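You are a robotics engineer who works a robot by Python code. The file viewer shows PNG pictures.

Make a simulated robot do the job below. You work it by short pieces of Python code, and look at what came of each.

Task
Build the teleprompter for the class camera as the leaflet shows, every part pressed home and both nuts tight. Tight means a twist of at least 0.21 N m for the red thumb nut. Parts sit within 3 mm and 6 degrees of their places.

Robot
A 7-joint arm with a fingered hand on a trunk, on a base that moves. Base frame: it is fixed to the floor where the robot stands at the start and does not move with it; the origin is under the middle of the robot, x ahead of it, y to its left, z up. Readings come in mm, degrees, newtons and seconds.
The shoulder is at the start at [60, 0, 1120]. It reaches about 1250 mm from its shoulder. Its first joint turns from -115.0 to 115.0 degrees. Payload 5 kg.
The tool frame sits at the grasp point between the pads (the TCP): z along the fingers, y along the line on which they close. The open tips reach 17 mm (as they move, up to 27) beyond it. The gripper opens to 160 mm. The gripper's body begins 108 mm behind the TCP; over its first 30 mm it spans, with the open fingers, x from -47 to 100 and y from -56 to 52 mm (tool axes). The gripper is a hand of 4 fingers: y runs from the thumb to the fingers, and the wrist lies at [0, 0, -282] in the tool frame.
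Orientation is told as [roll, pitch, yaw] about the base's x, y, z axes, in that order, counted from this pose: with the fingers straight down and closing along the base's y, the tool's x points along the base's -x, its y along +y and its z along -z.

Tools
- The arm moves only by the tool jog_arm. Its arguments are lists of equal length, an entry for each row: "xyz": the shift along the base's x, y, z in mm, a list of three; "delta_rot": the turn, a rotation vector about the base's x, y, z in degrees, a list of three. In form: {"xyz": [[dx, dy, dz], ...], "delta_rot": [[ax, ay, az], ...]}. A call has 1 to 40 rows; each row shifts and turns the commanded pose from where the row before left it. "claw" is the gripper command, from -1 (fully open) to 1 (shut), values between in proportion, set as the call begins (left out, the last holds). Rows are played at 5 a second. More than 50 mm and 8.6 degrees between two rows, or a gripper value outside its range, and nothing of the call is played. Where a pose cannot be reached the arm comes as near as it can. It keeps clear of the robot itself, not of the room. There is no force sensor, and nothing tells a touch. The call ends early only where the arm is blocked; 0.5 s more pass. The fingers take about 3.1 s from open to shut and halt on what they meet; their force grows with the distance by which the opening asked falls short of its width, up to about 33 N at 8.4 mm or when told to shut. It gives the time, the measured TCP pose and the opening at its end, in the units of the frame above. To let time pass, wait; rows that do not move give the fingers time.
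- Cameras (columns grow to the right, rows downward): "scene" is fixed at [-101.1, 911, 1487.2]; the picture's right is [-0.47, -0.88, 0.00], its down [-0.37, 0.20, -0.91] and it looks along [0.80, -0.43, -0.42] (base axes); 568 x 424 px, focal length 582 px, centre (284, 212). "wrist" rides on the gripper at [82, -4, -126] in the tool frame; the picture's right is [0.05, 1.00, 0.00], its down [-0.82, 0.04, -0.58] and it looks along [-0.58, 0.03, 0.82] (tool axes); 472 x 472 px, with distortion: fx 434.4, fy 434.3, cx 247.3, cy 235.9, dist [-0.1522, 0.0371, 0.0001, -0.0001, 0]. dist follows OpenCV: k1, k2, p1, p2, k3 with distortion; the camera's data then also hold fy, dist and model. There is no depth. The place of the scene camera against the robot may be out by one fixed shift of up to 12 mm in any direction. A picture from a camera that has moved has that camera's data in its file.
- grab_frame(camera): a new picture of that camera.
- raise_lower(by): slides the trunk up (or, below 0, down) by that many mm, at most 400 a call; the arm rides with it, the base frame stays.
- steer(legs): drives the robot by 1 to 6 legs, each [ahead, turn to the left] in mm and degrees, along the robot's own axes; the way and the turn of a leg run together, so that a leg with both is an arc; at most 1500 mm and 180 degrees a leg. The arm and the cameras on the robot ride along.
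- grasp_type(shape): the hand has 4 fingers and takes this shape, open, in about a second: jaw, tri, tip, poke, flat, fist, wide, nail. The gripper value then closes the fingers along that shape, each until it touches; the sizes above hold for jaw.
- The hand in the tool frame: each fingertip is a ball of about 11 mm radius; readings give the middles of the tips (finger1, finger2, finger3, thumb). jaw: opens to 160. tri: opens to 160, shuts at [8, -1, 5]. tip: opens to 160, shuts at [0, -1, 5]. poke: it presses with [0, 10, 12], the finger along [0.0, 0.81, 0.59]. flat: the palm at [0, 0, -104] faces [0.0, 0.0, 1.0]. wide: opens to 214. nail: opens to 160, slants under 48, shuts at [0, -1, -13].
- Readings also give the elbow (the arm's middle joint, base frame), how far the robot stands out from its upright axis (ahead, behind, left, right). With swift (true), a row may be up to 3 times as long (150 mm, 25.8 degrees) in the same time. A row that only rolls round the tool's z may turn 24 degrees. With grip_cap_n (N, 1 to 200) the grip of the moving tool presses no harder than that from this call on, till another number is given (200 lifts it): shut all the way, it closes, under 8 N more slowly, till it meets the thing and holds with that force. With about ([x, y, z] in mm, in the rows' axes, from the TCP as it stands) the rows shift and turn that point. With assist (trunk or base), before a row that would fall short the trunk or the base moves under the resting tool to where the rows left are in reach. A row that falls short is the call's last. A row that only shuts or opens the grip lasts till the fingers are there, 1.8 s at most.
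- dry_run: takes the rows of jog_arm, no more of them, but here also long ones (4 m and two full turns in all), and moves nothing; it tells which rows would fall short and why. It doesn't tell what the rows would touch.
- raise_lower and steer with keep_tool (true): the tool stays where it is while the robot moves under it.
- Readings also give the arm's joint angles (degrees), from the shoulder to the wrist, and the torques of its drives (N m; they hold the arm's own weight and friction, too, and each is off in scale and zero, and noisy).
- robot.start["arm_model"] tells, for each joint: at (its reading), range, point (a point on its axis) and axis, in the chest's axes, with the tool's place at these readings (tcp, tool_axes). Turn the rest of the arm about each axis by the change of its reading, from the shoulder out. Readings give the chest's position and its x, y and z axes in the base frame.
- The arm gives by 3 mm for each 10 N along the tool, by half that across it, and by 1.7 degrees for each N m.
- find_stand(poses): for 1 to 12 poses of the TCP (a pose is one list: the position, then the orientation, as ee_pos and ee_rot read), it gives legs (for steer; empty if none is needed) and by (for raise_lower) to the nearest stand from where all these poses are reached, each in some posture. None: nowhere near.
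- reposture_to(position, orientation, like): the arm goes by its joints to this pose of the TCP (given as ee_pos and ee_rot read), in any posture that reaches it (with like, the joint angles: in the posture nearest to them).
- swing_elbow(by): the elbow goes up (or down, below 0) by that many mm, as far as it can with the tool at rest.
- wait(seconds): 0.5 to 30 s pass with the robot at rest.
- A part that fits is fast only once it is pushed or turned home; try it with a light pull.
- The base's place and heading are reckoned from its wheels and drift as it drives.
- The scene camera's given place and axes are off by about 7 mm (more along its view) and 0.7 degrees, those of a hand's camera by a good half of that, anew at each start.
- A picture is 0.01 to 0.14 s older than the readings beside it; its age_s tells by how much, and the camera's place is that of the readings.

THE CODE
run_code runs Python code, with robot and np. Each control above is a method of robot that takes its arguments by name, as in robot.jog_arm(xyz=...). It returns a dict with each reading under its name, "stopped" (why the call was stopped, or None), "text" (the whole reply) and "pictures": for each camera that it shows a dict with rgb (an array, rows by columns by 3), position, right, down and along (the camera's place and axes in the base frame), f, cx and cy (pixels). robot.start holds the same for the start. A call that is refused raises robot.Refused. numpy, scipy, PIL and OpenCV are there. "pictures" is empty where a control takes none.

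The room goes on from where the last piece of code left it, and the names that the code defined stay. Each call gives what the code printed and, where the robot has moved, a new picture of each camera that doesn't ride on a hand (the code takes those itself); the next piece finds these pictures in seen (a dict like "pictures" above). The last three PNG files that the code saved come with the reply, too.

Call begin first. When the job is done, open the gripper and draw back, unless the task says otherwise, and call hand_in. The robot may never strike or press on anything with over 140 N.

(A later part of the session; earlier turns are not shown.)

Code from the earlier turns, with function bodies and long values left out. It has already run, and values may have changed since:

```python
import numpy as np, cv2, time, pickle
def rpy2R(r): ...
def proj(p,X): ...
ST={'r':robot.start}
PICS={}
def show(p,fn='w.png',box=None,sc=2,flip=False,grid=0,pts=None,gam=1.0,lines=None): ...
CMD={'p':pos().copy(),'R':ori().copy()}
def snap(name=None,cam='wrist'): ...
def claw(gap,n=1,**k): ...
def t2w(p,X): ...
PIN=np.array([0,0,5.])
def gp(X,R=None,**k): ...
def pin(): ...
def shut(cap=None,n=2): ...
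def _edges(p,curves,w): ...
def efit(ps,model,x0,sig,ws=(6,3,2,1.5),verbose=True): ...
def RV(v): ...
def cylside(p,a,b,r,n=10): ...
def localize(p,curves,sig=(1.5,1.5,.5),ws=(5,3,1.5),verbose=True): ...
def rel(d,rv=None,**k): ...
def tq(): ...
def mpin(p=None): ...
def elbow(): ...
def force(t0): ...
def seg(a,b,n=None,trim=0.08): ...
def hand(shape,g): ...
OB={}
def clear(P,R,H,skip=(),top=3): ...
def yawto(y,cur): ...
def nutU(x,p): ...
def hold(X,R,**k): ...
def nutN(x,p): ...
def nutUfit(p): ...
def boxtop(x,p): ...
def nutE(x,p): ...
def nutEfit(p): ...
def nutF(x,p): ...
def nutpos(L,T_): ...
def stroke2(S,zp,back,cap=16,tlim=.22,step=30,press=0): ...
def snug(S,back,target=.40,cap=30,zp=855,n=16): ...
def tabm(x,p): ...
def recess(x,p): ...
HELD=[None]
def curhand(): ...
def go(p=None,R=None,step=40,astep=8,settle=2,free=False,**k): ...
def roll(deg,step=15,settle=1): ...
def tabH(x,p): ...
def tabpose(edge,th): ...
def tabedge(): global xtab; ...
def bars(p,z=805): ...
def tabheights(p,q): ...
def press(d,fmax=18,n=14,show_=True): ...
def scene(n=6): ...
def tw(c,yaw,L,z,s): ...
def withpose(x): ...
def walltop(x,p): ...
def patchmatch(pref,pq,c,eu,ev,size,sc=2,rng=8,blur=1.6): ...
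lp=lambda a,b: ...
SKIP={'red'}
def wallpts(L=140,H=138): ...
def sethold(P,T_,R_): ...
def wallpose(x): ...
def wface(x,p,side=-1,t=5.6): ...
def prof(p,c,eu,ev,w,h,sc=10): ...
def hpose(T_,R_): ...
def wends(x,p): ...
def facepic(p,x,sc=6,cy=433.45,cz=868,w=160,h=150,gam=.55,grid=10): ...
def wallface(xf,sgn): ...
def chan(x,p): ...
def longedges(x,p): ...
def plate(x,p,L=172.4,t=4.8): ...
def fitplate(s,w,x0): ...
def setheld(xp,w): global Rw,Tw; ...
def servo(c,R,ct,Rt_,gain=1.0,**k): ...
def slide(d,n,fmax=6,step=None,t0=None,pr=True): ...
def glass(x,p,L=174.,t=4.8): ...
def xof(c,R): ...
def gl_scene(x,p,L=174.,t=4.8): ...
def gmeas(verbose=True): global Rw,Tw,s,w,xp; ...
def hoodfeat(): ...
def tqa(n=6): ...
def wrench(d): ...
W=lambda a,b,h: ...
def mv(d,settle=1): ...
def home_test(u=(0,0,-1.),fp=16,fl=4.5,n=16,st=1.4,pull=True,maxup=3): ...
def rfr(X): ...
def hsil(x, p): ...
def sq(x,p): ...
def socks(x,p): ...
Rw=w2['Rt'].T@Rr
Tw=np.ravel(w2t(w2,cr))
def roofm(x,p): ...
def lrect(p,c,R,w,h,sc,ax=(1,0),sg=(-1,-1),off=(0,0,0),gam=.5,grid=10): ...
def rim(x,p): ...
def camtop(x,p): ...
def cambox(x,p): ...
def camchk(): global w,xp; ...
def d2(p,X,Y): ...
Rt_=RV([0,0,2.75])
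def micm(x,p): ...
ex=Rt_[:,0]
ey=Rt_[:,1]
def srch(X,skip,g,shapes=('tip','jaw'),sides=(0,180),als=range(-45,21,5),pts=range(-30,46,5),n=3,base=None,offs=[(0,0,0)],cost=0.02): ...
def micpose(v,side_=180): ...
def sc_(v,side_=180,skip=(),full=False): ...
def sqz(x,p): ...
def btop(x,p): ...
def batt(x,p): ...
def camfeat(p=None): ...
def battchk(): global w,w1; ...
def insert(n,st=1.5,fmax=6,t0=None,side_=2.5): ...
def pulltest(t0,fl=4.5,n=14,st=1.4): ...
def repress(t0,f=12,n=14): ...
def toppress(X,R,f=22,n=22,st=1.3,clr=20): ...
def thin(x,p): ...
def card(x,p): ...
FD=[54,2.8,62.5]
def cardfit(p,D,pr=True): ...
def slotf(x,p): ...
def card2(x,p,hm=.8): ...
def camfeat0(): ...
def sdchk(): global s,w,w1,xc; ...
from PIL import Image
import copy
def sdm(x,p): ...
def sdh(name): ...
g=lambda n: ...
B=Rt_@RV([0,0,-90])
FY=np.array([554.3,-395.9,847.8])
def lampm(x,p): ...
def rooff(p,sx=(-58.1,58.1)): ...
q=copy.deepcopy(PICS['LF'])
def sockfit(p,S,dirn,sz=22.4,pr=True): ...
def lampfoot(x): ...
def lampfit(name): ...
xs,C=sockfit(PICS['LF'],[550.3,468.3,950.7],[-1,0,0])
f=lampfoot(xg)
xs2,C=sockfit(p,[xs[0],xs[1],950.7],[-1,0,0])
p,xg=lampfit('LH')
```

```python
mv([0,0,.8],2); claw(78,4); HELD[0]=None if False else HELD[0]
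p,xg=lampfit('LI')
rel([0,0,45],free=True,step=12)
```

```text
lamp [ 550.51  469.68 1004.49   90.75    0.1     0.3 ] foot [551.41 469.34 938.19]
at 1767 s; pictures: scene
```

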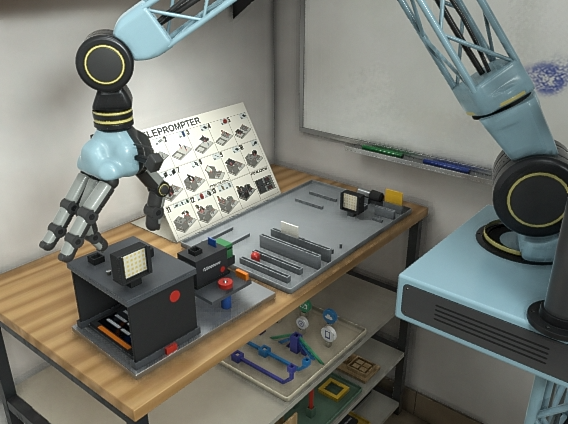

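```python
HELD[0]=None; SKIP.clear()
OB['L2']=(np.array([547.5,468.6,976.5]),np.array([14.5,31.5,28.]),np.eye(3))
OB['L2f']=(np.array([626.8,-351.5,790.5]),np.array([10.3,10.3,5.3]),Rt_)
res=[]
H=hand('tip',63)
for al in range(-5,16,5):
    for pt in range(-30,-4,5):
        R=B@RV([0,pt,0])@RV([al,0,0])@rpy2R([0,0,0]); X=FY-[0,0,6+38*abs(np.sin(np.radians(al)))]
        print(al,pt,[(float(a),b,d) for a,b,d in clear(X-R@PIN,R,H,{'fy'},4)])
```

```text
-5 -30 [(-7.2, 'foam', 'f2'), (5.1, 'mic', 'f1idle'), (13.0, 'micH', 'f1idle'), (14.6, 'L2f', 'f1idle')]
-5 -25 [(-7.4, 'foam', 'f2'), (6.9, 'mic', 'f1idle'), (15.7, 'micH', 'f1idle'), (15.8, 'L2f', 'f1idle')]
-5 -20 [(-7.6, 'foam', 'f2'), (8.4, 'mic', 'f1idle'), (17.5, 'L2f', 'f1idle'), (18.4, 'micH', 'f1idle')]
-5 -15 [(-7.7, 'foam', 'f2'), (9.9, 'mic', 'f1idle'), (14.9, 'shelf', 'f3idle'), (19.4, 'L2f', 'f1idle')]
-5 -10 [(-7.8, 'foam', 'f2'), (9.2, 'mic', 'f3idle'), (9.6, 'shelf', 'f3idle'), (19.4, 'fyH', 'f2')]
-5 -5 [(-7.9, 'foam', 'f2'), (3.5, 'shelf', 'f3idle'), (7.8, 'mic', 'f3idle'), (19.3, 'fyH', 'f2')]
0 -30 [(-0.8, 'foam', 'f2'), (9.3, 'mic', 'f1idle'), (23.3, 'L2f', 'f1idle'), (23.9, 'micH', 'f1idle')]
0 -25 [(-0.8, 'foam', 'f2'), (10.7, 'mic', 'f1idle'), (24.1, 'shelf', 'f3idle'), (25.4, 'L2f', 'f1idle')]
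0 -20 [(-0.8, 'foam', 'f2'), (12.1, 'mic', 'f1idle'), (19.4, 'shelf', 'f3idle'), (26.0, 'fyH', 'f2')]
0 -15 [(-0.9, 'foam', 'f2'), (13.5, 'mic', 'f1idle'), (14.4, 'shelf', 'f3idle'), (26.0, 'fyH', 'f2')]
0 -10 [(-0.9, 'foam', 'f2'), (9.2, 'shelf', 'f3idle'), (15.0, 'mic', 'f1idle'), (26.0, 'fyH', 'f2')]
0 -5 [(-0.9, 'foam', 'f2'), (3.2, 'shelf', 'f3idle'), (14.2, 'mic', 'f3idle'), (26.0, 'fyH', 'f2')]
5 -30 [(-0.9, 'foam', 'f2'), (14.0, 'mic', 'f1idle'), (20.4, 'fyH', 'thumb'), (25.7, 'L1', 'f1idle')]
5 -25 [(-0.8, 'foam', 'f2'), (15.1, 'mic', 'f1idle'), (20.3, 'fyH', 'thumb'), (25.6, 'shelf', 'f3idle')]
5 -20 [(-0.7, 'foam', 'f2'), (16.3, 'mic', 'f1idle'), (20.2, 'fyH', 'thumb'), (20.8, 'shelf', 'f3idle')]
5 -15 [(-0.6, 'foam', 'f2'), (15.5, 'shelf', 'f3idle'), (17.5, 'mic', 'f1idle'), (20.1, 'fyH', 'thumb')]
5 -10 [(-0.6, 'foam', 'f2'), (9.7, 'shelf', 'f3idle'), (18.6, 'mic', 'f1idle'), (20.1, 'fyH', 'thumb')]
5 -5 [(-0.6, 'foam', 'f2'), (3.8, 'shelf', 'f3idle'), (17.8, 'mic', 'f3idle'), (20.1, 'fyH', 'thumb')]
10 -30 [(-1.0, 'foam', 'f2'), (14.3, 'fyH', 'thumb'), (19.0, 'mic', 'f1idle'), (24.1, 'L1', 'f1idle')]
10 -25 [(-0.8, 'foam', 'f2'), (14.1, 'fyH', 'thumb'), (19.9, 'mic', 'f1idle'), (27.1, 'shelf', 'f3idle')]
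10 -20 [(-0.6, 'foam', 'f2'), (13.9, 'fyH', 'thumb'), (20.8, 'mic', 'f1idle'), (22.0, 'shelf', 'f3idle')]
10 -15 [(-0.4, 'foam', 'f2'), (13.7, 'fyH', 'thumb'), (16.5, 'shelf', 'f3idle'), (21.7, 'mic', 'f1idle')]
10 -10 [(-0.3, 'foam', 'f2'), (10.7, 'shelf', 'f3idle'), (13.6, 'fyH', 'thumb'), (22.7, 'mic', 'f1idle')]
10 -5 [(-0.2, 'foam', 'f2'), (4.1, 'shelf', 'f3idle'), (13.5, 'fyH', 'thumb'), (21.7, 'mic', 'f3idle')]
15 -30 [(-1.2, 'foam', 'f2'), (8.4, 'fyH', 'thumb'), (22.8, 'L1', 'f1idle'), (24.1, 'mic', 'f1idle')]
15 -25 [(-0.8, 'foam', 'f2'), (8.1, 'fyH', 'thumb'), (24.7, 'mic', 'f1idle'), (25.0, 'floor', 'thumb')]
15 -20 [(-0.4, 'foam', 'f2'), (7.8, 'fyH', 'thumb'), (23.4, 'shelf', 'f3idle'), (24.7, 'floor', 'thumb')]
15 -15 [(-0.2, 'foam', 'f2'), (7.6, 'fyH', 'thumb'), (17.5, 'shelf', 'f3idle'), (24.4, 'floor', 'thumb')]
15 -10 [(0.0, 'foam', 'f2'), (7.4, 'fyH', 'thumb'), (8.8, 'shelf', 'body'), (24.2, 'floor', 'thumb')]
15 -5 [(-0.7, 'shelf', 'body'), (0.1, 'foam', 'f2'), (7.3, 'fyH', 'thumb'), (24.1, 'floor', 'thumb')]
at 1767 s; pictures: none, as the robot has not moved
```

```python
gp([570,300,1045],rpy2R([0,0,0])); gp([580,0,1020],rpy2R([0,0,-60])); 
RY=B@RV([0,-15,0])@rpy2R([0,0,0])
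gp([560,-250,960],RY); claw(64,3); gp([553,-365,895],RY,settle=3); print(mpin(),elbow())
p=snap('YA'); 
xy=efit([p],card,np.r_[xof(FY,RV([0,0,2.75])),FD],[1.5,1.5,.5,1,2,.5,.01,.1,.01],ws=(3,2,1.5))
show(p,'ya.png',sc=2,gam=.6,lines=[proj(p,C) for C in card(xy,p)])
```

```text
[ 554.11 -364.02  895.44] [ 317.83 -110.55 1527.7 ]
fit [ 553.91 -395.04  848.36    2.69    3.87    0.05   54.      2.57   62.5 ] med|res| 0.40 px, n 46/58
at 1776 s; pictures: scene, ya.png
```

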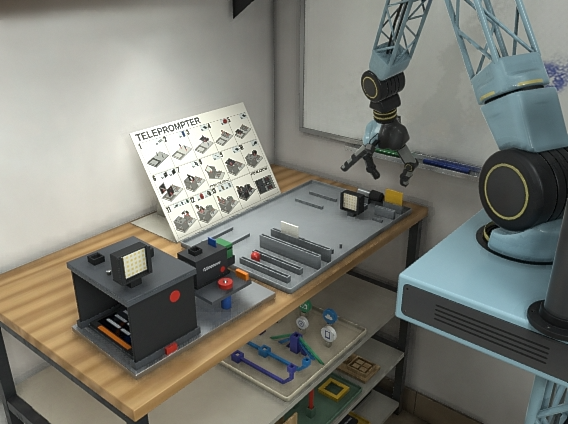

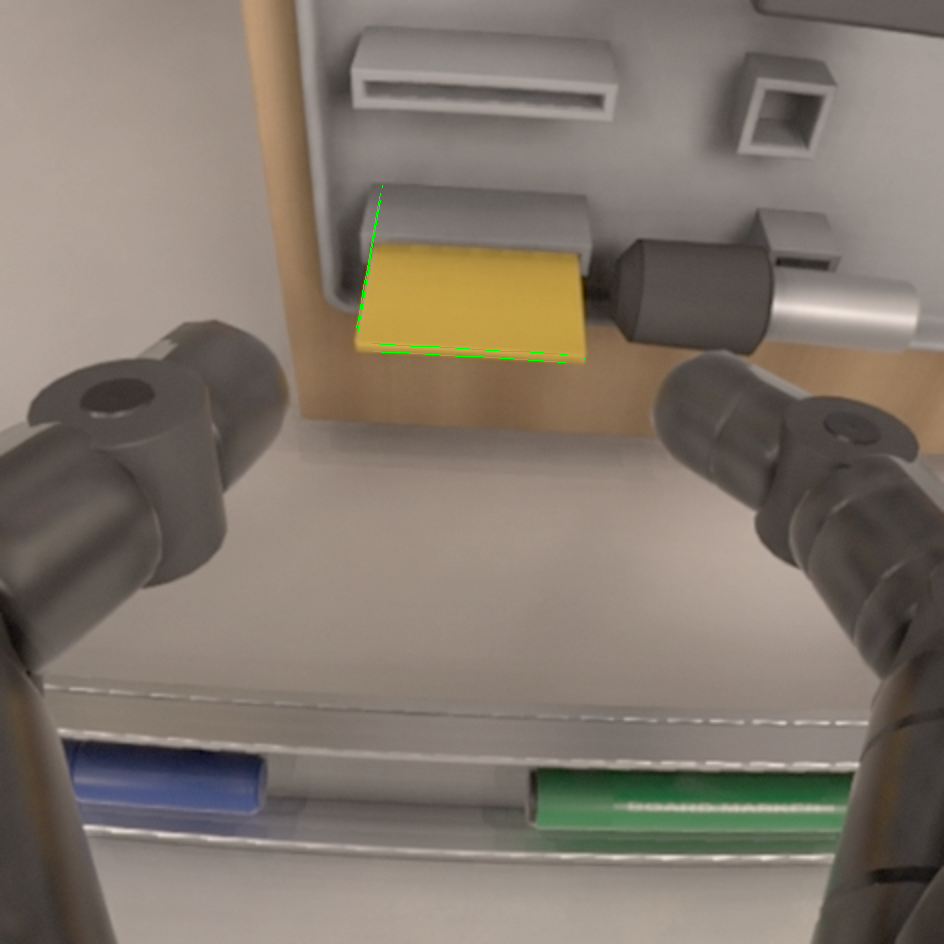

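```python
def filt(x,p,hm=.6,bottom=False):
    c,R=wallpose(x); W=lambda a,b,h=0:c+R@np.array([a*27,b*1.4,-h*62.5]); s=np.sign((p['position']-c)@R[:,1])
    C=[seg(W(-1,-s),W(1,-s),16),seg(W(-1,s),W(1,s),10),seg(W(-1,s,.03),W(-1,s,hm),10),seg(W(1,s,.03),W(1,s,hm),10)]
    if bottom: C.append(seg(W(-1,s,1),W(1,s,1),16))
    return C
xy=efit([p],filt,xof(FY,RV([0,0,2.75])),[1.5,1.5,.3,1,.5,.5],ws=(2.5,2,1.2))
show(p,'yb.png',box=(160,80,320,200),sc=6,gam=.6,lines=[proj(p,C) for C in filt(xy,p)])
SKIP.update({'fy'})
m=mpin(); gp(pin()+np.array([554.1,-380,862])-m,RY,step=15); m=mpin()
rel(np.array([xy[0],xy[1],850])-m,step=8); m=mpin(); print(m); t0=tq()
rel(np.array([xy[0]-.3,xy[1],842])-m,step=4,free=True); print(mpin(),force(t0)[:3])
p=snap('YB'); xy2=efit([p],filt,xy,[1.5,1.5,1,1,.5,.5],ws=(3,2,1.2))
show(p,'yc.png',sc=2,gam=.6,lines=[proj(p,C) for C in filt(xy2,p)])
```

```text
fit [ 553.88 -394.11  849.      2.79   -0.02    0.01] med|res| 0.10 px, n 42/46
[ 554.64 -393.1   849.42]
[ 552.91 -394.18  842.27] [ 0.76 -0.32 -1.57]
fit [ 553.88 -393.76  848.86    2.93    0.15   -0.02] med|res| 0.10 px, n 39/46
at 1779 s; pictures: scene, yb.png, yc.png
```

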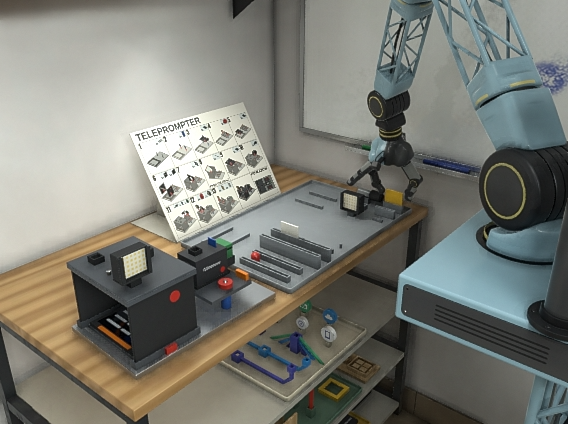

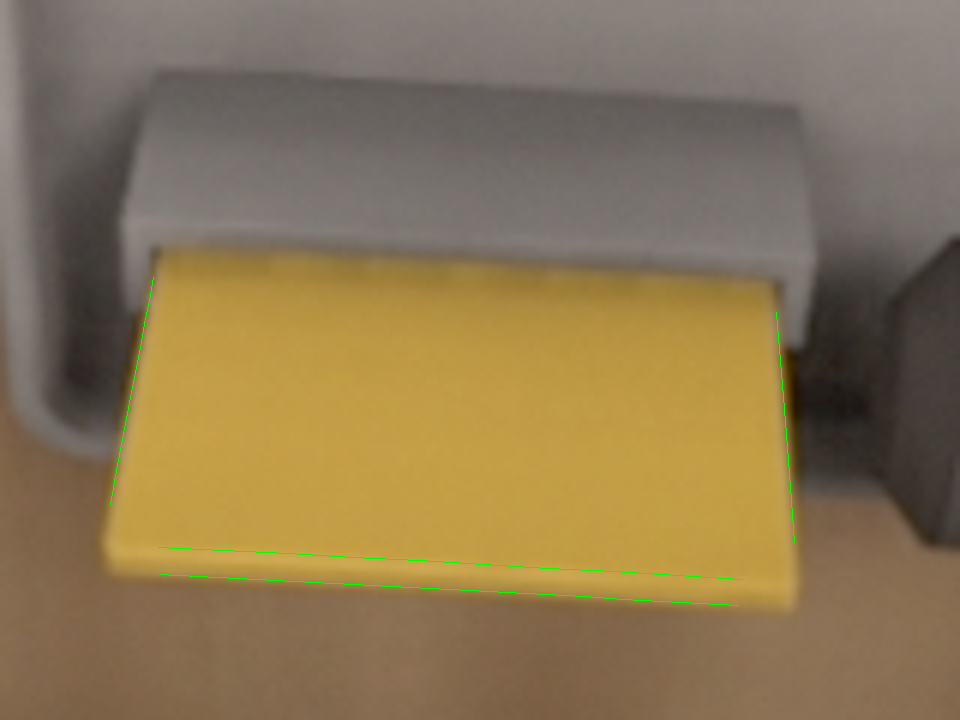

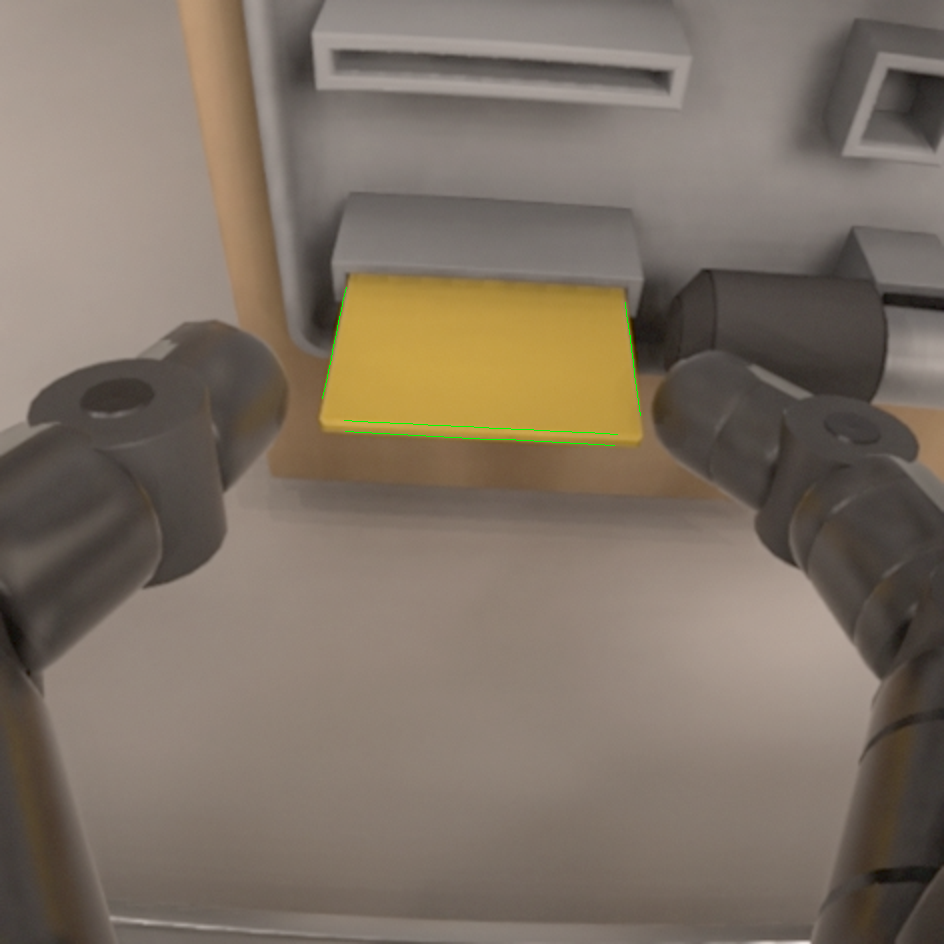

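```python
rel([1.3,-.4,-.5],free=True); t0=tq()
r=shut(7,4); print(r['finger_gap'],r['fingertips'],force(t0)[:3])
r=shut(16,3); print(r['finger_gap'],r['fingertips'],force(t0)[:3])
p=snap('YC'); xg=efit([p],filt,xy2,[1.5,1.5,1,2,2,2],ws=(3,2,1.2)); setheld(xg,p)
for i in range(4):
    mv([0,0,3]); print(mpin().round(1),force(t0)[:3].round(1))
mv([0,0,0],1)
p=snap('YD'); xg=efit([p],filt,xof(np.ravel(t2w(p,Tw)),p['Rt']@Rw),[1.5,1.5,1,2,3,2],ws=(3,2,1.2)); setheld(xg,p)
show(p,'yd.png',sc=2,gam=.6,lines=[proj(p,C) for C in filt(xg,p)])
```

```text
49.6 [[30.4, 94.8, 4.8], [0.2, 34.6, 6.0], [-29.7, 95.3, 5.0], [0.4, -37.9, 4.0]] [ 1.37  0.57 -0.48]
49.2 [[30.6, 94.3, 4.0], [-0.4, 33.8, 5.4], [-29.5, 94.4, 4.2], [-0.1, -37.6, 4.0]] [ 1.04  0.05 -0.48]
fit [ 553.91 -393.97  849.28    2.84   -1.3     0.26] med|res| 0.11 px, n 39/46
held [-0.32 -0.87 -2.95] [-166.27   -0.19   90.2 ]
[ 555.2 -395.5  843.6] [ 1.3  0.  -1.7]
[ 555.2 -395.7  847.2] [ 1.3 -0.4 -2.8]
[ 555.6 -395.4  851.9] [ 0.6 -0.6 -0.5]
[ 555.3 -395.6  853.5] [ 0.7 -0.3  0.2]
fit [ 554.34 -394.91  860.07    3.03    1.22    0.25] med|res| 0.02 px, n 34/46
held [-1.1  -0.98 -1.96] [-163.79   -0.05   90.07]
at 1786 s; pictures: scene, yd.png
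```

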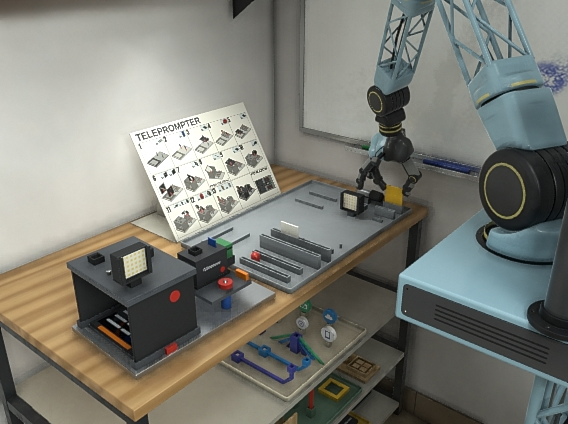

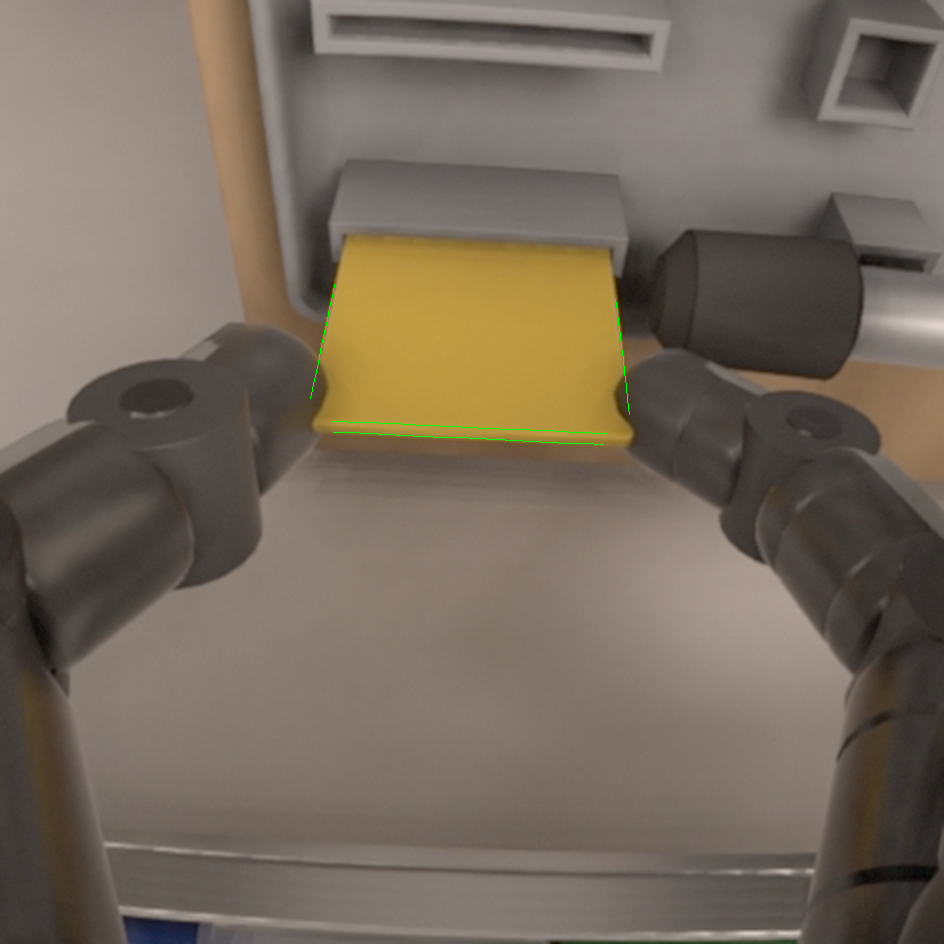

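```python
for i in range(4):
    mv([0,0,3.6]); print(mpin().round(1),force(t0)[:3].round(1))
OB.pop('fy'); SKIP.clear()
FSPH=[[a,0,h,2] for a in(-25,-12,0,12,25) for h in(-2,-20,-40,-60.5)]
sethold(FSPH,Tw,Rw)
print(clear(CMD['p'],CMD['R'],curhand(),(),4))
rel([0,20,12],step=8); rel([0,30,25],step=12)
def filtfit(name,pr=True):
    p=snap(name); best=None; x0=xof(np.ravel(t2w(p,Tw)),p['Rt']@Rw); m=lambda x,p:filt(x,p,.95,True)
    for dl in(-6,-3,0,3,6):
        x=x0.copy(); c,R=wallpose(x); piv=c+R@[0,0,-7]; x[4]+=dl; c2,R2=wallpose(x); x[:3]=piv-R2@[0,0,-7]
        x=efit(p,m,x,[.7,.7,.7,2,3,2],ws=(3,2,1.5),verbose=False)
        C=m(x,p); E=_edges(p,C,2); r=np.abs(((proj(p,np.concatenate(C))-E[0])*E[1]).sum(1)); s=np.sum(np.where(E[2]>0,np.minimum(r,1),1))
        if best is None or s<best[0]: best=(s,x)
    x=best[1]; c,R=wallpose(x)
    if pr: print('score %.1f'%best[0],x,'bottom',c+R@[0,0,-62.5])
    return p,x
gp([552,-200,930],RY); gp([548,-12,912],RY,settle=3)
p,xg=filtfit('YE'); setheld(xg,p)
show(p,'ye.png',sc=2,gam=.6,lines=[proj(p,C) for C in filt(xg,p,.95,True)]+[proj(p,np.array([594.3,6,818.5])+np.array([[-91,0,0],[-50,0,0],[0,0,0]])@Rt_.T)])
```

```text
[ 554.8 -395.6  857. ] [ 0.6  0.  -1.2]
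[ 555.2 -395.7  860.8] [ 1.3 -0.9 -1.8]
[ 554.9 -396.5  864.7] [0.8 0.8 1.3]
[ 554.7 -394.2  868.3] [ 0.4 -0.1  0.3]
[(np.float64(6.7), 'fyH', 'held'), (np.float64(7.4), 'shelf', 'f3idle'), (np.float64(12.7), 'foam', 'held'), (np.float64(27.7), 'floor', 'held')]
score 16.7 [548.98 -10.59 918.63   2.59   0.09   0.51] bottom [548.42 -10.51 856.13]
held [-1.08 -0.82 -1.71] [-164.97   -0.42   90.32]
at 1794 s; pictures: scene, ye.png
```

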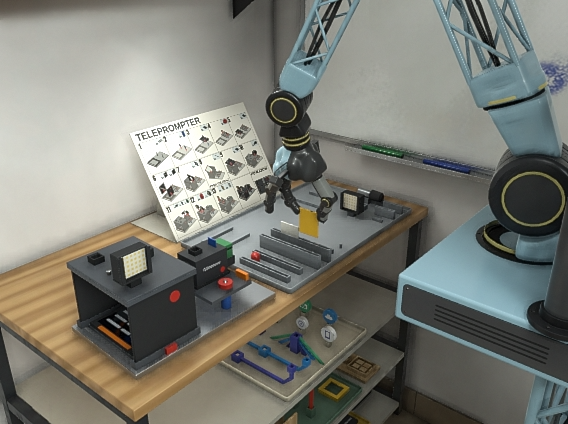

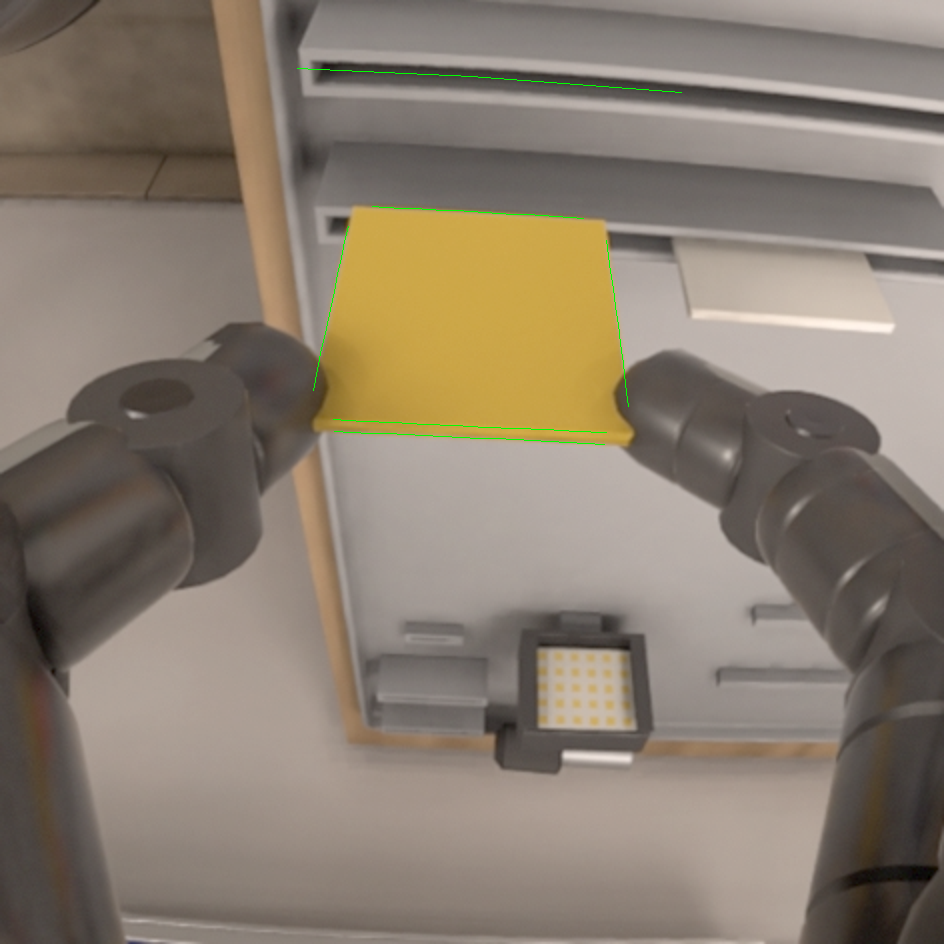

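```python
for nm,X in (('back',np.array([594.3,6,842])+ex*(-50)),('back',np.array([594.3,6,848])+ex*(-50)),('glass',np.array([597.5,-36.3,842])+ex*(-55))):
    for g_ in (50,62):
        print(nm,X,g_,clear(X-RY@PIN,RY,hand('tip',g_),(),3))
def slotm(x,p,c0,a0,a1):
    c=np.array(c0)+ey*x[0]+[0,0,x[1]]
    return [seg(c+ex*a0+ey*b,c+ex*a1+ey*b,14) for b in (x[2]/2,-x[2]/2,x[3]/2,-x[3]/2)]
xb=efit([p],lambda x,p:slotm(x,p,[594.3,6,818.5],-85,-10),[0,0,12,6],[1.5,.01,1,1],ws=(2,1.5))
show(p,'yf.png',box=(130,0,350,140),sc=4.5,gam=.6,lines=[proj(p,C) for C in slotm(xb,p,[594.3,6,818.5],-85,-10)])
```

```text
back [544.36   3.6  842.  ] 50 [(np.float64(1.2), 'fw', 'f3idle'), (np.float64(11.8), 'backH', 'f2'), (np.float64(22.4), 'glassH', 'f3idle')]
back [544.36   3.6  842.  ] 62 [(np.float64(1.2), 'fw', 'f3idle'), (np.float64(11.8), 'backH', 'f2'), (np.float64(22.4), 'glassH', 'f3idle')]
back [544.36   3.6  848.  ] 50 [(np.float64(3.7), 'fw', 'f3idle'), (np.float64(17.8), 'backH', 'f2'), (np.float64(28.3), 'glassH', 'f3idle')]
back [544.36   3.6  848.  ] 62 [(np.float64(3.7), 'fw', 'f3idle'), (np.float64(17.8), 'backH', 'f2'), (np.float64(28.3), 'glassH', 'f3idle')]
glass [542.56 -38.94 842.  ] 50 [(np.float64(2.6), 'fw', 'f2'), (np.float64(7.5), 'backH', 'f1idle'), (np.float64(11.8), 'glassH', 'f2')]
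glass [542.56 -38.94 842.  ] 62 [(np.float64(-0.5), 'fw', 'f2'), (np.float64(7.5), 'backH', 'f1idle'), (np.float64(11.8), 'glassH', 'f2')]
fit [-0.69  0.   11.69  5.74] med|res| 0.10 px, n 56/56
at 1794 s; pictures: yf.png
```

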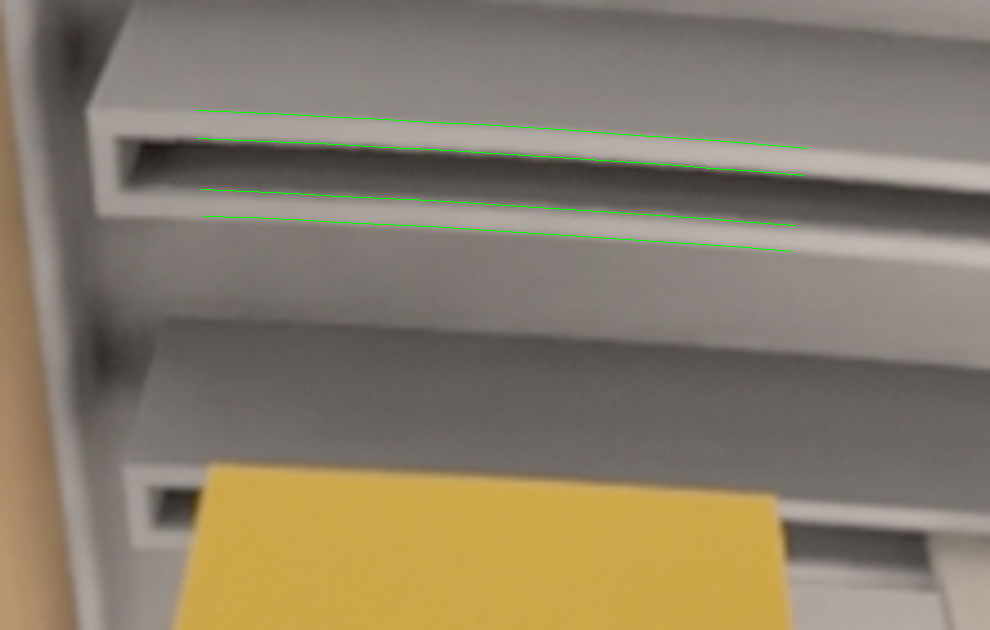

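```python
tg=np.array([594.3,6,818.5])+ex*45+ey*xb[0]; print(tg)
c,Rc=wallpose(xg); bt=c+Rc@[0,0,-62.5]
rel(tg+[0,0,35]-bt,step=30); 
p,xg=filtfit('YF'); c,Rc=wallpose(xg); bt=c+Rc@[0,0,-62.5]
rel(tg+[0,0,8]-bt,step=10)
p,xg=filtfit('YG'); c,Rc=wallpose(xg); bt=c+Rc@[0,0,-62.5]
xb2=efit([p],lambda x,p:slotm(x,p,[594.3,6,818.5],-10,12)+slotm(x,p,[594.3,6,818.5],76,86),xb,[1.5,.01,.1,.1],ws=(2,1.5))
tg=np.array([594.3,6,818.5])+ex*45+ey*xb2[0]; d=(tg-bt)@ey; print('side error',d)
rel(ey*d+[0,0,-5],free=True,step=3); t0=tq(); setheld(xg,p)
for i in range(12):
    mv([0,0,-3]); f=force(t0); b=hpose(Tw,Rw)[0]; print(b.round(1),f[:3].round(1))
    if f[2]>2.5 or b[2]<850.5: break
p=snap('YH'); show(p,'yg.png',sc=2,gam=.6)
```

```text
[639.28   7.47 818.5 ]
score 17.9 [640.01   8.61 915.18   2.44   0.15   0.32] bottom [639.66   8.76 852.68]
score 14.9 [639.31   8.48 889.06   2.67  -0.32   0.09] bottom [639.23   8.13 826.56]
fit [ 0.46 -0.   11.7   5.57] med|res| 0.14 px, n 112/112
side error 0.4841456008550308
held [-0.54 -0.84 -2.55] [-165.36   -0.33   90.17]
[638.7   8.1 881.5] [-0.1 -0.1 -0. ]
[640.2  10.  879.1] [ 0.6  0.  -1.2]
[639.1   8.5 877.3] [ 0.4 -0.  -0.4]
[638.3   8.7 872.6] [ 0.9 -0.4 -1.1]
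[638.9   9.2 869.9] [ 0.1  0.1 -0.4]
[639.3   9.7 867.3] [ 0.2  0.2 -0.3]
[639.1   9.8 863.7] [ 0.6  0.2 -2.1]
[640.1   9.2 860. ] [ 0.9  0.5 -1.3]
[638.8   9.3 858.4] [ 0.9 -0.1 -1.4]
[639.3   9.6 855.2] [ 0.9  0.1 -0.5]
[639.1   9.5 850.4] [ 1.8 -0.1 -3.3]
at 1803 s; pictures: scene, yg.png
```

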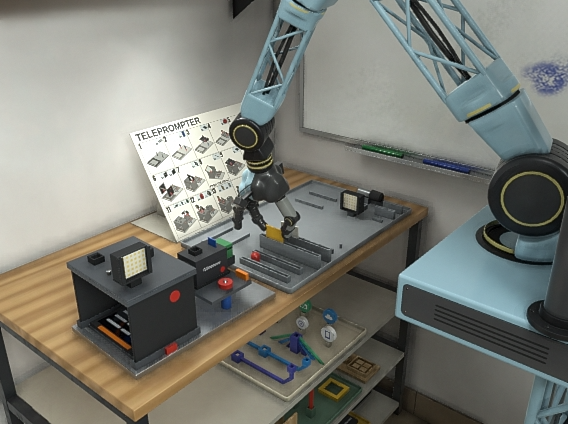

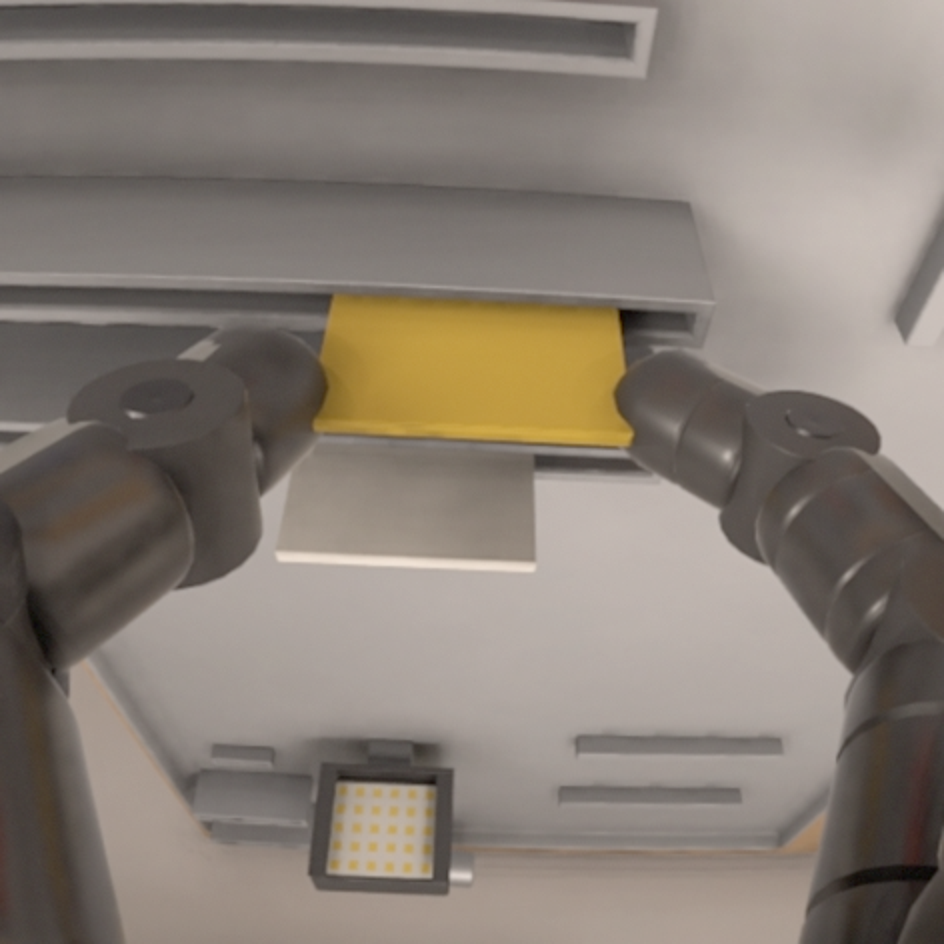

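```python
mv([0,0,-1.2],2); claw(66,4); HELD[0]=None
rel([0,0,30],free=True,step=10)
OB['fy']=(np.array([639.3,8,816.6]),np.array([27,2.5,31.6]),Rt_)
gp([636,-100,930],RY); claw(100,3); gp([634,-300,925],RY); gp([634,-372,890],RY,settle=3)
p=snap('MA'); print(mpin(),elbow())
show(p,'ma.png',sc=2,gam=.55)
```

```text
[ 635.29 -370.11  889.99] [ 362.25 -118.98 1497.1 ]
at 1813 s; pictures: scene, ma.png
```

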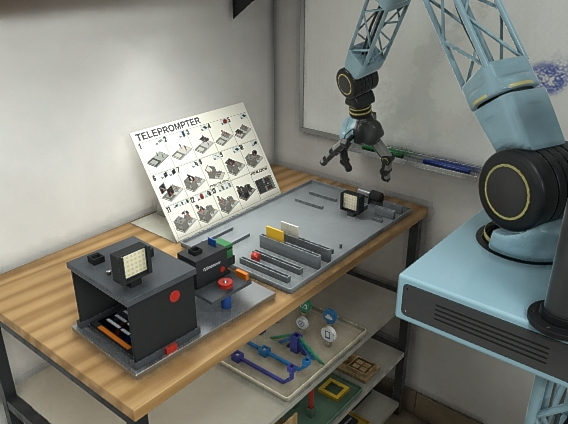

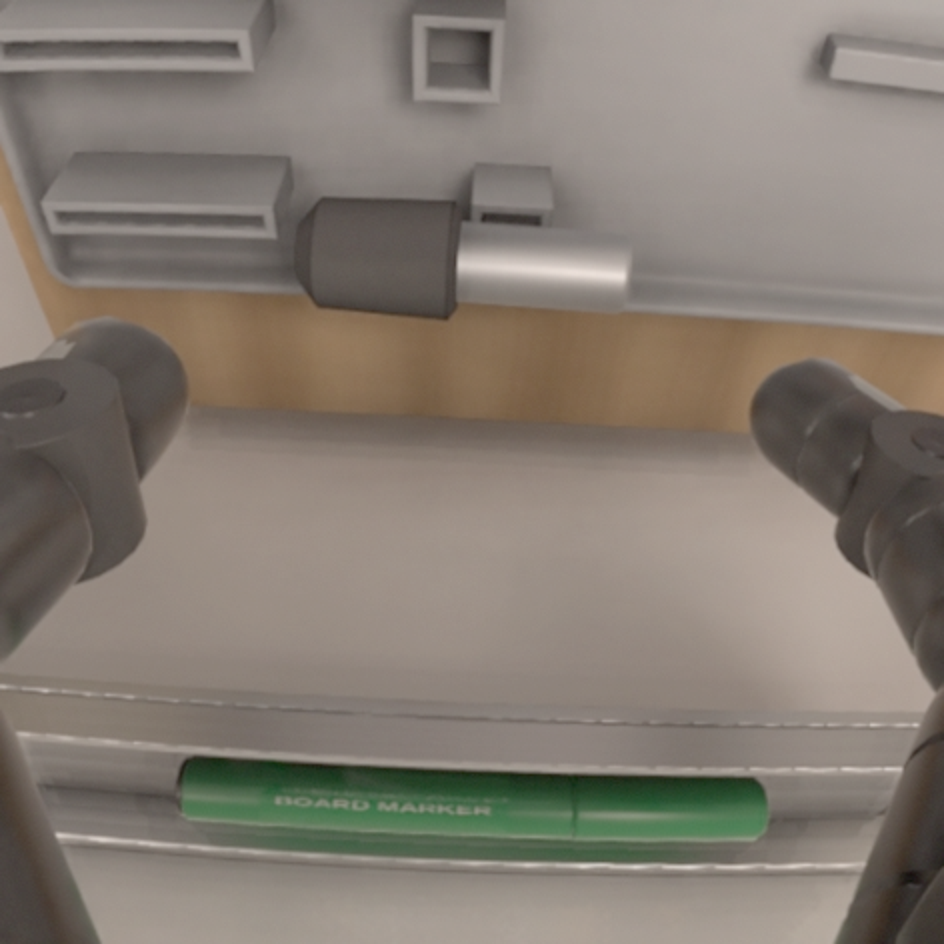

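```python
def micm2(x,p):
    c=np.array(x[:3]); e=RV([0,0,x[3]])@RV([0,x[4],0])@np.array([1.,0,0])
    return cylside(p,c+e*22,c+e*40,x[5],8)+cylside(p,c-e*4,c-e*30,x[6],12)
ps=[PICS[n] for n in('MA','YA','LA')]
xm=efit(ps,micm2,[631,-395.7,816.6,2.75,0,10,14.3],[.01,2,2,1,1,.5,.5],ws=(3,2,1.5))
for n in('MA','YA','LA','M3'):
    efit([PICS[n]],micm2,xm,[.01,2,.01,1,.01,.5,.5],ws=(3,2,1.5))
p=PICS['MA']; c=np.array(xm[:3]); v=p['position']-c; v-=ex*(v@ex); v/=np.linalg.norm(v); Rm=np.c_[ex,np.cross(v,ex),v]
a=lrect(p,c,Rm,110,70,9,ax=(0,1),sg=(1,-1),grid=5,gam=.55)
b=lrect(p,np.array([c[0],c[1],796.5]),Rt_,110,70,9,ax=(0,1),sg=(1,-1),grid=5,gam=.55,off=(0,10,0))
Image.fromarray(np.vstack([a,b])).save('mb.png')
```

```text
fit [ 631.   -395.14  816.37    2.09   -0.83    9.73   14.36] med|res| 0.39 px, n 113/120
fit [ 631.   -394.72  816.37    2.21   -0.83   10.03   14.48] med|res| 0.25 px, n 37/40
fit [ 631.   -395.54  816.37    2.08   -0.83   10.03   14.26] med|res| 0.14 px, n 39/40
fit [ 631.   -395.19  816.37    1.96   -0.83    9.64   14.35] med|res| 0.26 px, n 39/40
fit [ 631.   -395.84  816.37    2.32   -0.83    9.88   14.4 ] med|res| 0.14 px, n 39/40
at 1813 s; pictures: mb.png
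```

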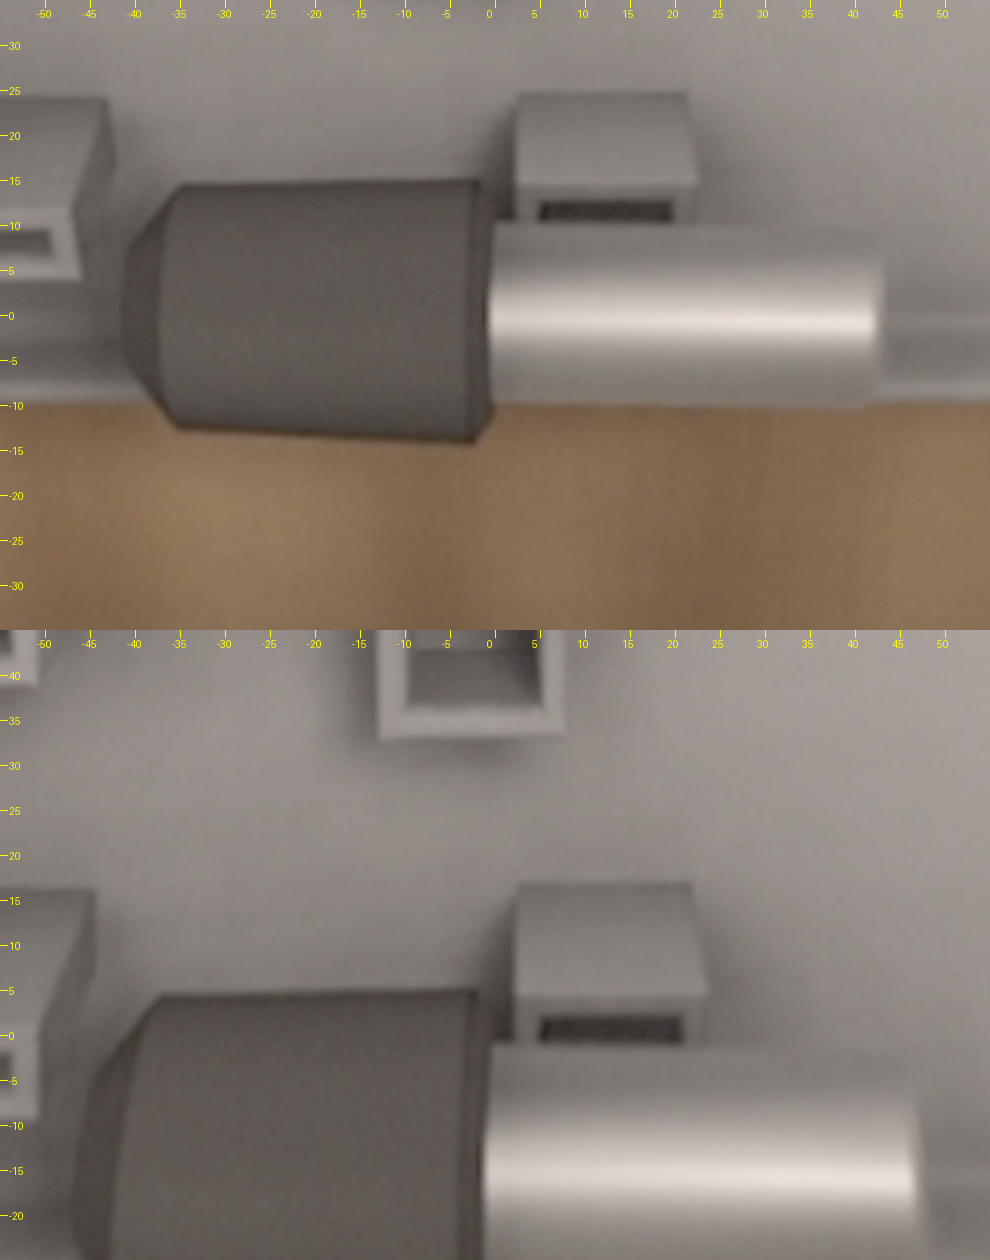

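```python
MC1=np.array([631,-395.0,816.4]); SKIP.update({'mic','foam'})
X=MC1+ex*.6+[0,0,2.5]
print(clear(X-RY@PIN,RY,hand('tip',92),SKIP,5))
claw(92,3)
m=mpin(); rel(X+[0,12,36]-m,step=15); m=mpin(); rel(X+[0,0,14]-m,step=10); m=mpin(); print(m)
rel(X+[0,0,6]-m,step=5,free=True); t0=tq()
for i in range(3):
    m=mpin(); d=X-m; mv([d[0]*.4,d[1]*.4,max(d[2],-2)]); print(mpin().round(1),force(t0)[:3].round(1))
    if force(t0)[2]>2.5: break
p=snap('MB'); 
xm2=efit([p],micm2,xm,[.01,2,2,1,.01,.05,.05],ws=(3,2,1.5))
show(p,'mc.png',sc=2,gam=.55,lines=[proj(p,C) for C in micm2(xm2,p)],pts=proj(p,[MC1-ex*40.3,MC1+ex*41.5]))
```

```text
[(np.float64(1.4), 'fyH', 'thumb'), (np.float64(11.3), 'bar2', 'f1idle'), (np.float64(16.4), 'floor', 'f1idle'), (np.float64(17.3), 'shelf', 'f3idle'), (np.float64(19.4), 'table', 'f1idle')]
[ 631.47 -394.8   832.87]
[ 630.7 -395.3  823.6] [ 0.1 -0.3 -0.7]
[ 631.9 -394.9  822.2] [ 0.8 -0.1  4. ]
fit [ 631.   -394.78  816.05    1.97   -0.83    9.99   14.35] med|res| 0.18 px, n 40/40
at 1819 s; pictures: scene, mc.png
```

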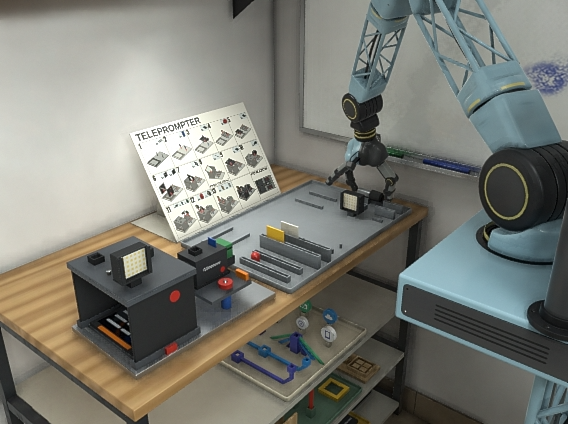

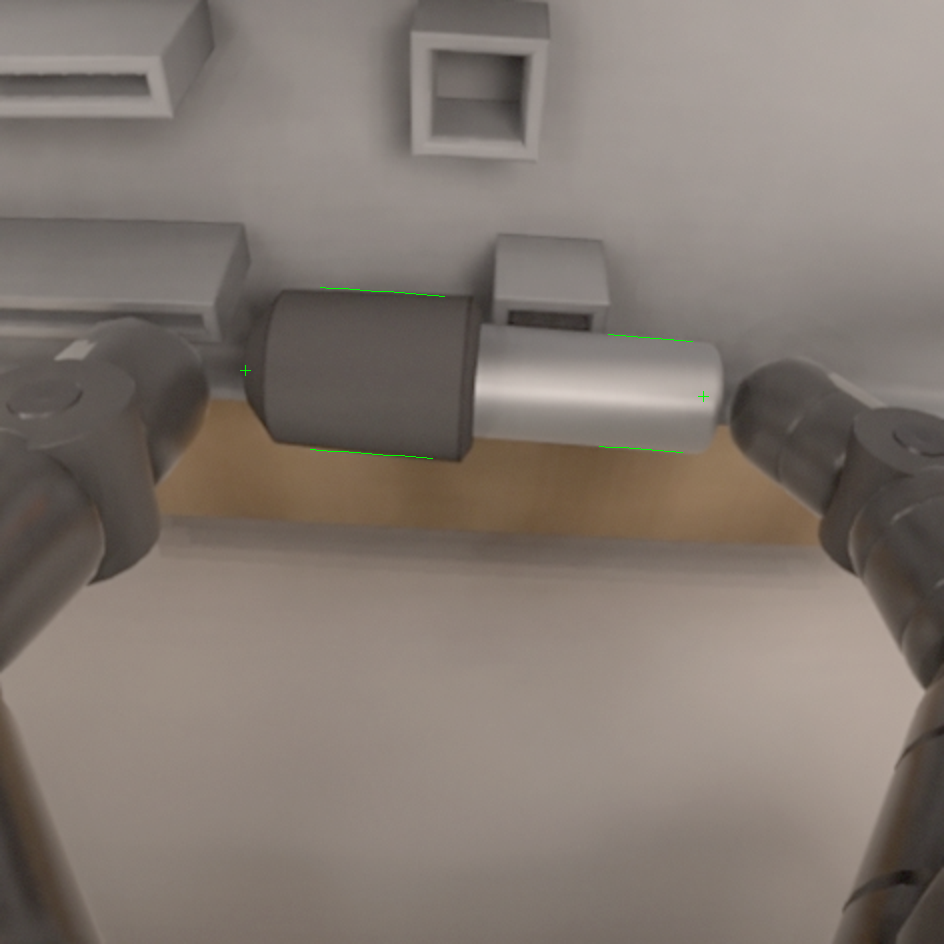

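```python
print(mpin(),force(t0).round(2),ST['r']['fingertips'])
mv([0,0,3],2); print(mpin(),force(t0).round(2)); t0=tq()
for i in range(5):
    mv([0,0,-1.2],2); print(mpin().round(1),force(t0).round(2))
    if force(t0)[2]>5: break
def hold2(x,p):
    a=boxtop([x[0],x[1],x[2],61,9.6,2.75],p); return a
ps=[PICS[n] for n in('MA','MB')]
efit(ps[:1],boxtop,[554.3,-395.9,806,61,9.6,2.75],[1,2,3,.05,.05,.01],ws=(3,2,1.5))
```

```text
[ 631.86 -394.87  822.22] [ 0.8  -0.09  3.98  0.05  0.04 -0.  ] [[30.6, 125.1, -14.5], [0.6, 55.8, 5.6], [-29.1, 124.7, -14.2], [-0.2, -57.9, 4.1]]
[ 631.57 -394.53  822.94] [-0.09  0.23  0.86 -0.03  0.05 -0.04]
[ 631.7 -394.4  822.5] [ 0.54 -0.21  0.49  0.02 -0.19  0.03]
[ 630.5 -395.3  822. ] [-0.42 -0.25  2.57  0.06 -0.05  0.05]
[ 631.2 -395.6  821.6] [ 0.73 -0.15  6.14  0.04  0.    0.09]
fit [ 554.44 -396.15  806.4    61.      9.63    2.75] med|res| 0.11 px, n 37/48
at 1822 s; pictures: scene
```

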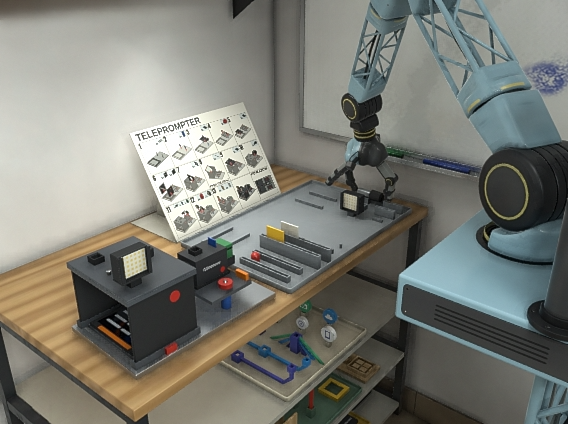

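```python
for k in('fyH','fwH'):
    c,h,Q=OB[k]; OB[k]=(np.array([c[0],c[1],798.]),np.array([h[0],h[1],12.6]),Q)
mv([0,0,2.8],2); print(mpin(),force(t0)[:3]); mv([2.0,.3,0],2); print(mpin(),force(t0)[:3]); t0=tq()
r=shut(7,5); print(r['finger_gap'],r['fingertips'],force(t0)[:3])
p=snap('MC'); xm3=efit([p],micm2,xm2,[.01,2,2,1,1,.05,.05],ws=(3,2,1.5))
r=shut(18,3); print(r['finger_gap'],r['fingertips'],force(t0)[:3])
p=snap('MD'); xm3=efit([p],micm2,xm3,[.01,2,2,1,1,.05,.05],ws=(3,2,1.5)); print(mpin())
show(p,'md.png',sc=2,gam=.55,lines=[proj(p,C) for C in micm2(xm3,p)])
```

```text
[ 631.81 -395.12  822.58] [ 0.08 -0.73 -0.68]
[ 634.32 -394.42  822.44] [-0.15 -0.06 -0.42]
77.2 [[29.7, 95.3, 5.0], [0.4, 47.6, 6.3], [-30.3, 99.1, 2.4], [0.2, -51.7, 4.2]] [0.66 0.02 1.22]
fit [ 631.   -394.97  815.7     2.52   -1.67    9.99   14.36] med|res| 0.14 px, n 40/40
90.6 [[29.8, 95.3, 5.4], [0.4, 47.6, 6.3], [-30.3, 94.9, 3.9], [-0.4, -51.6, 4.1]] [0.94 0.05 1.12]
fit [ 631.   -394.88  816.67    3.27   -1.62    9.97   14.37] med|res| 0.18 px, n 40/40
[ 634.08 -394.    822.79]
at 1827 s; pictures: scene, md.png
```

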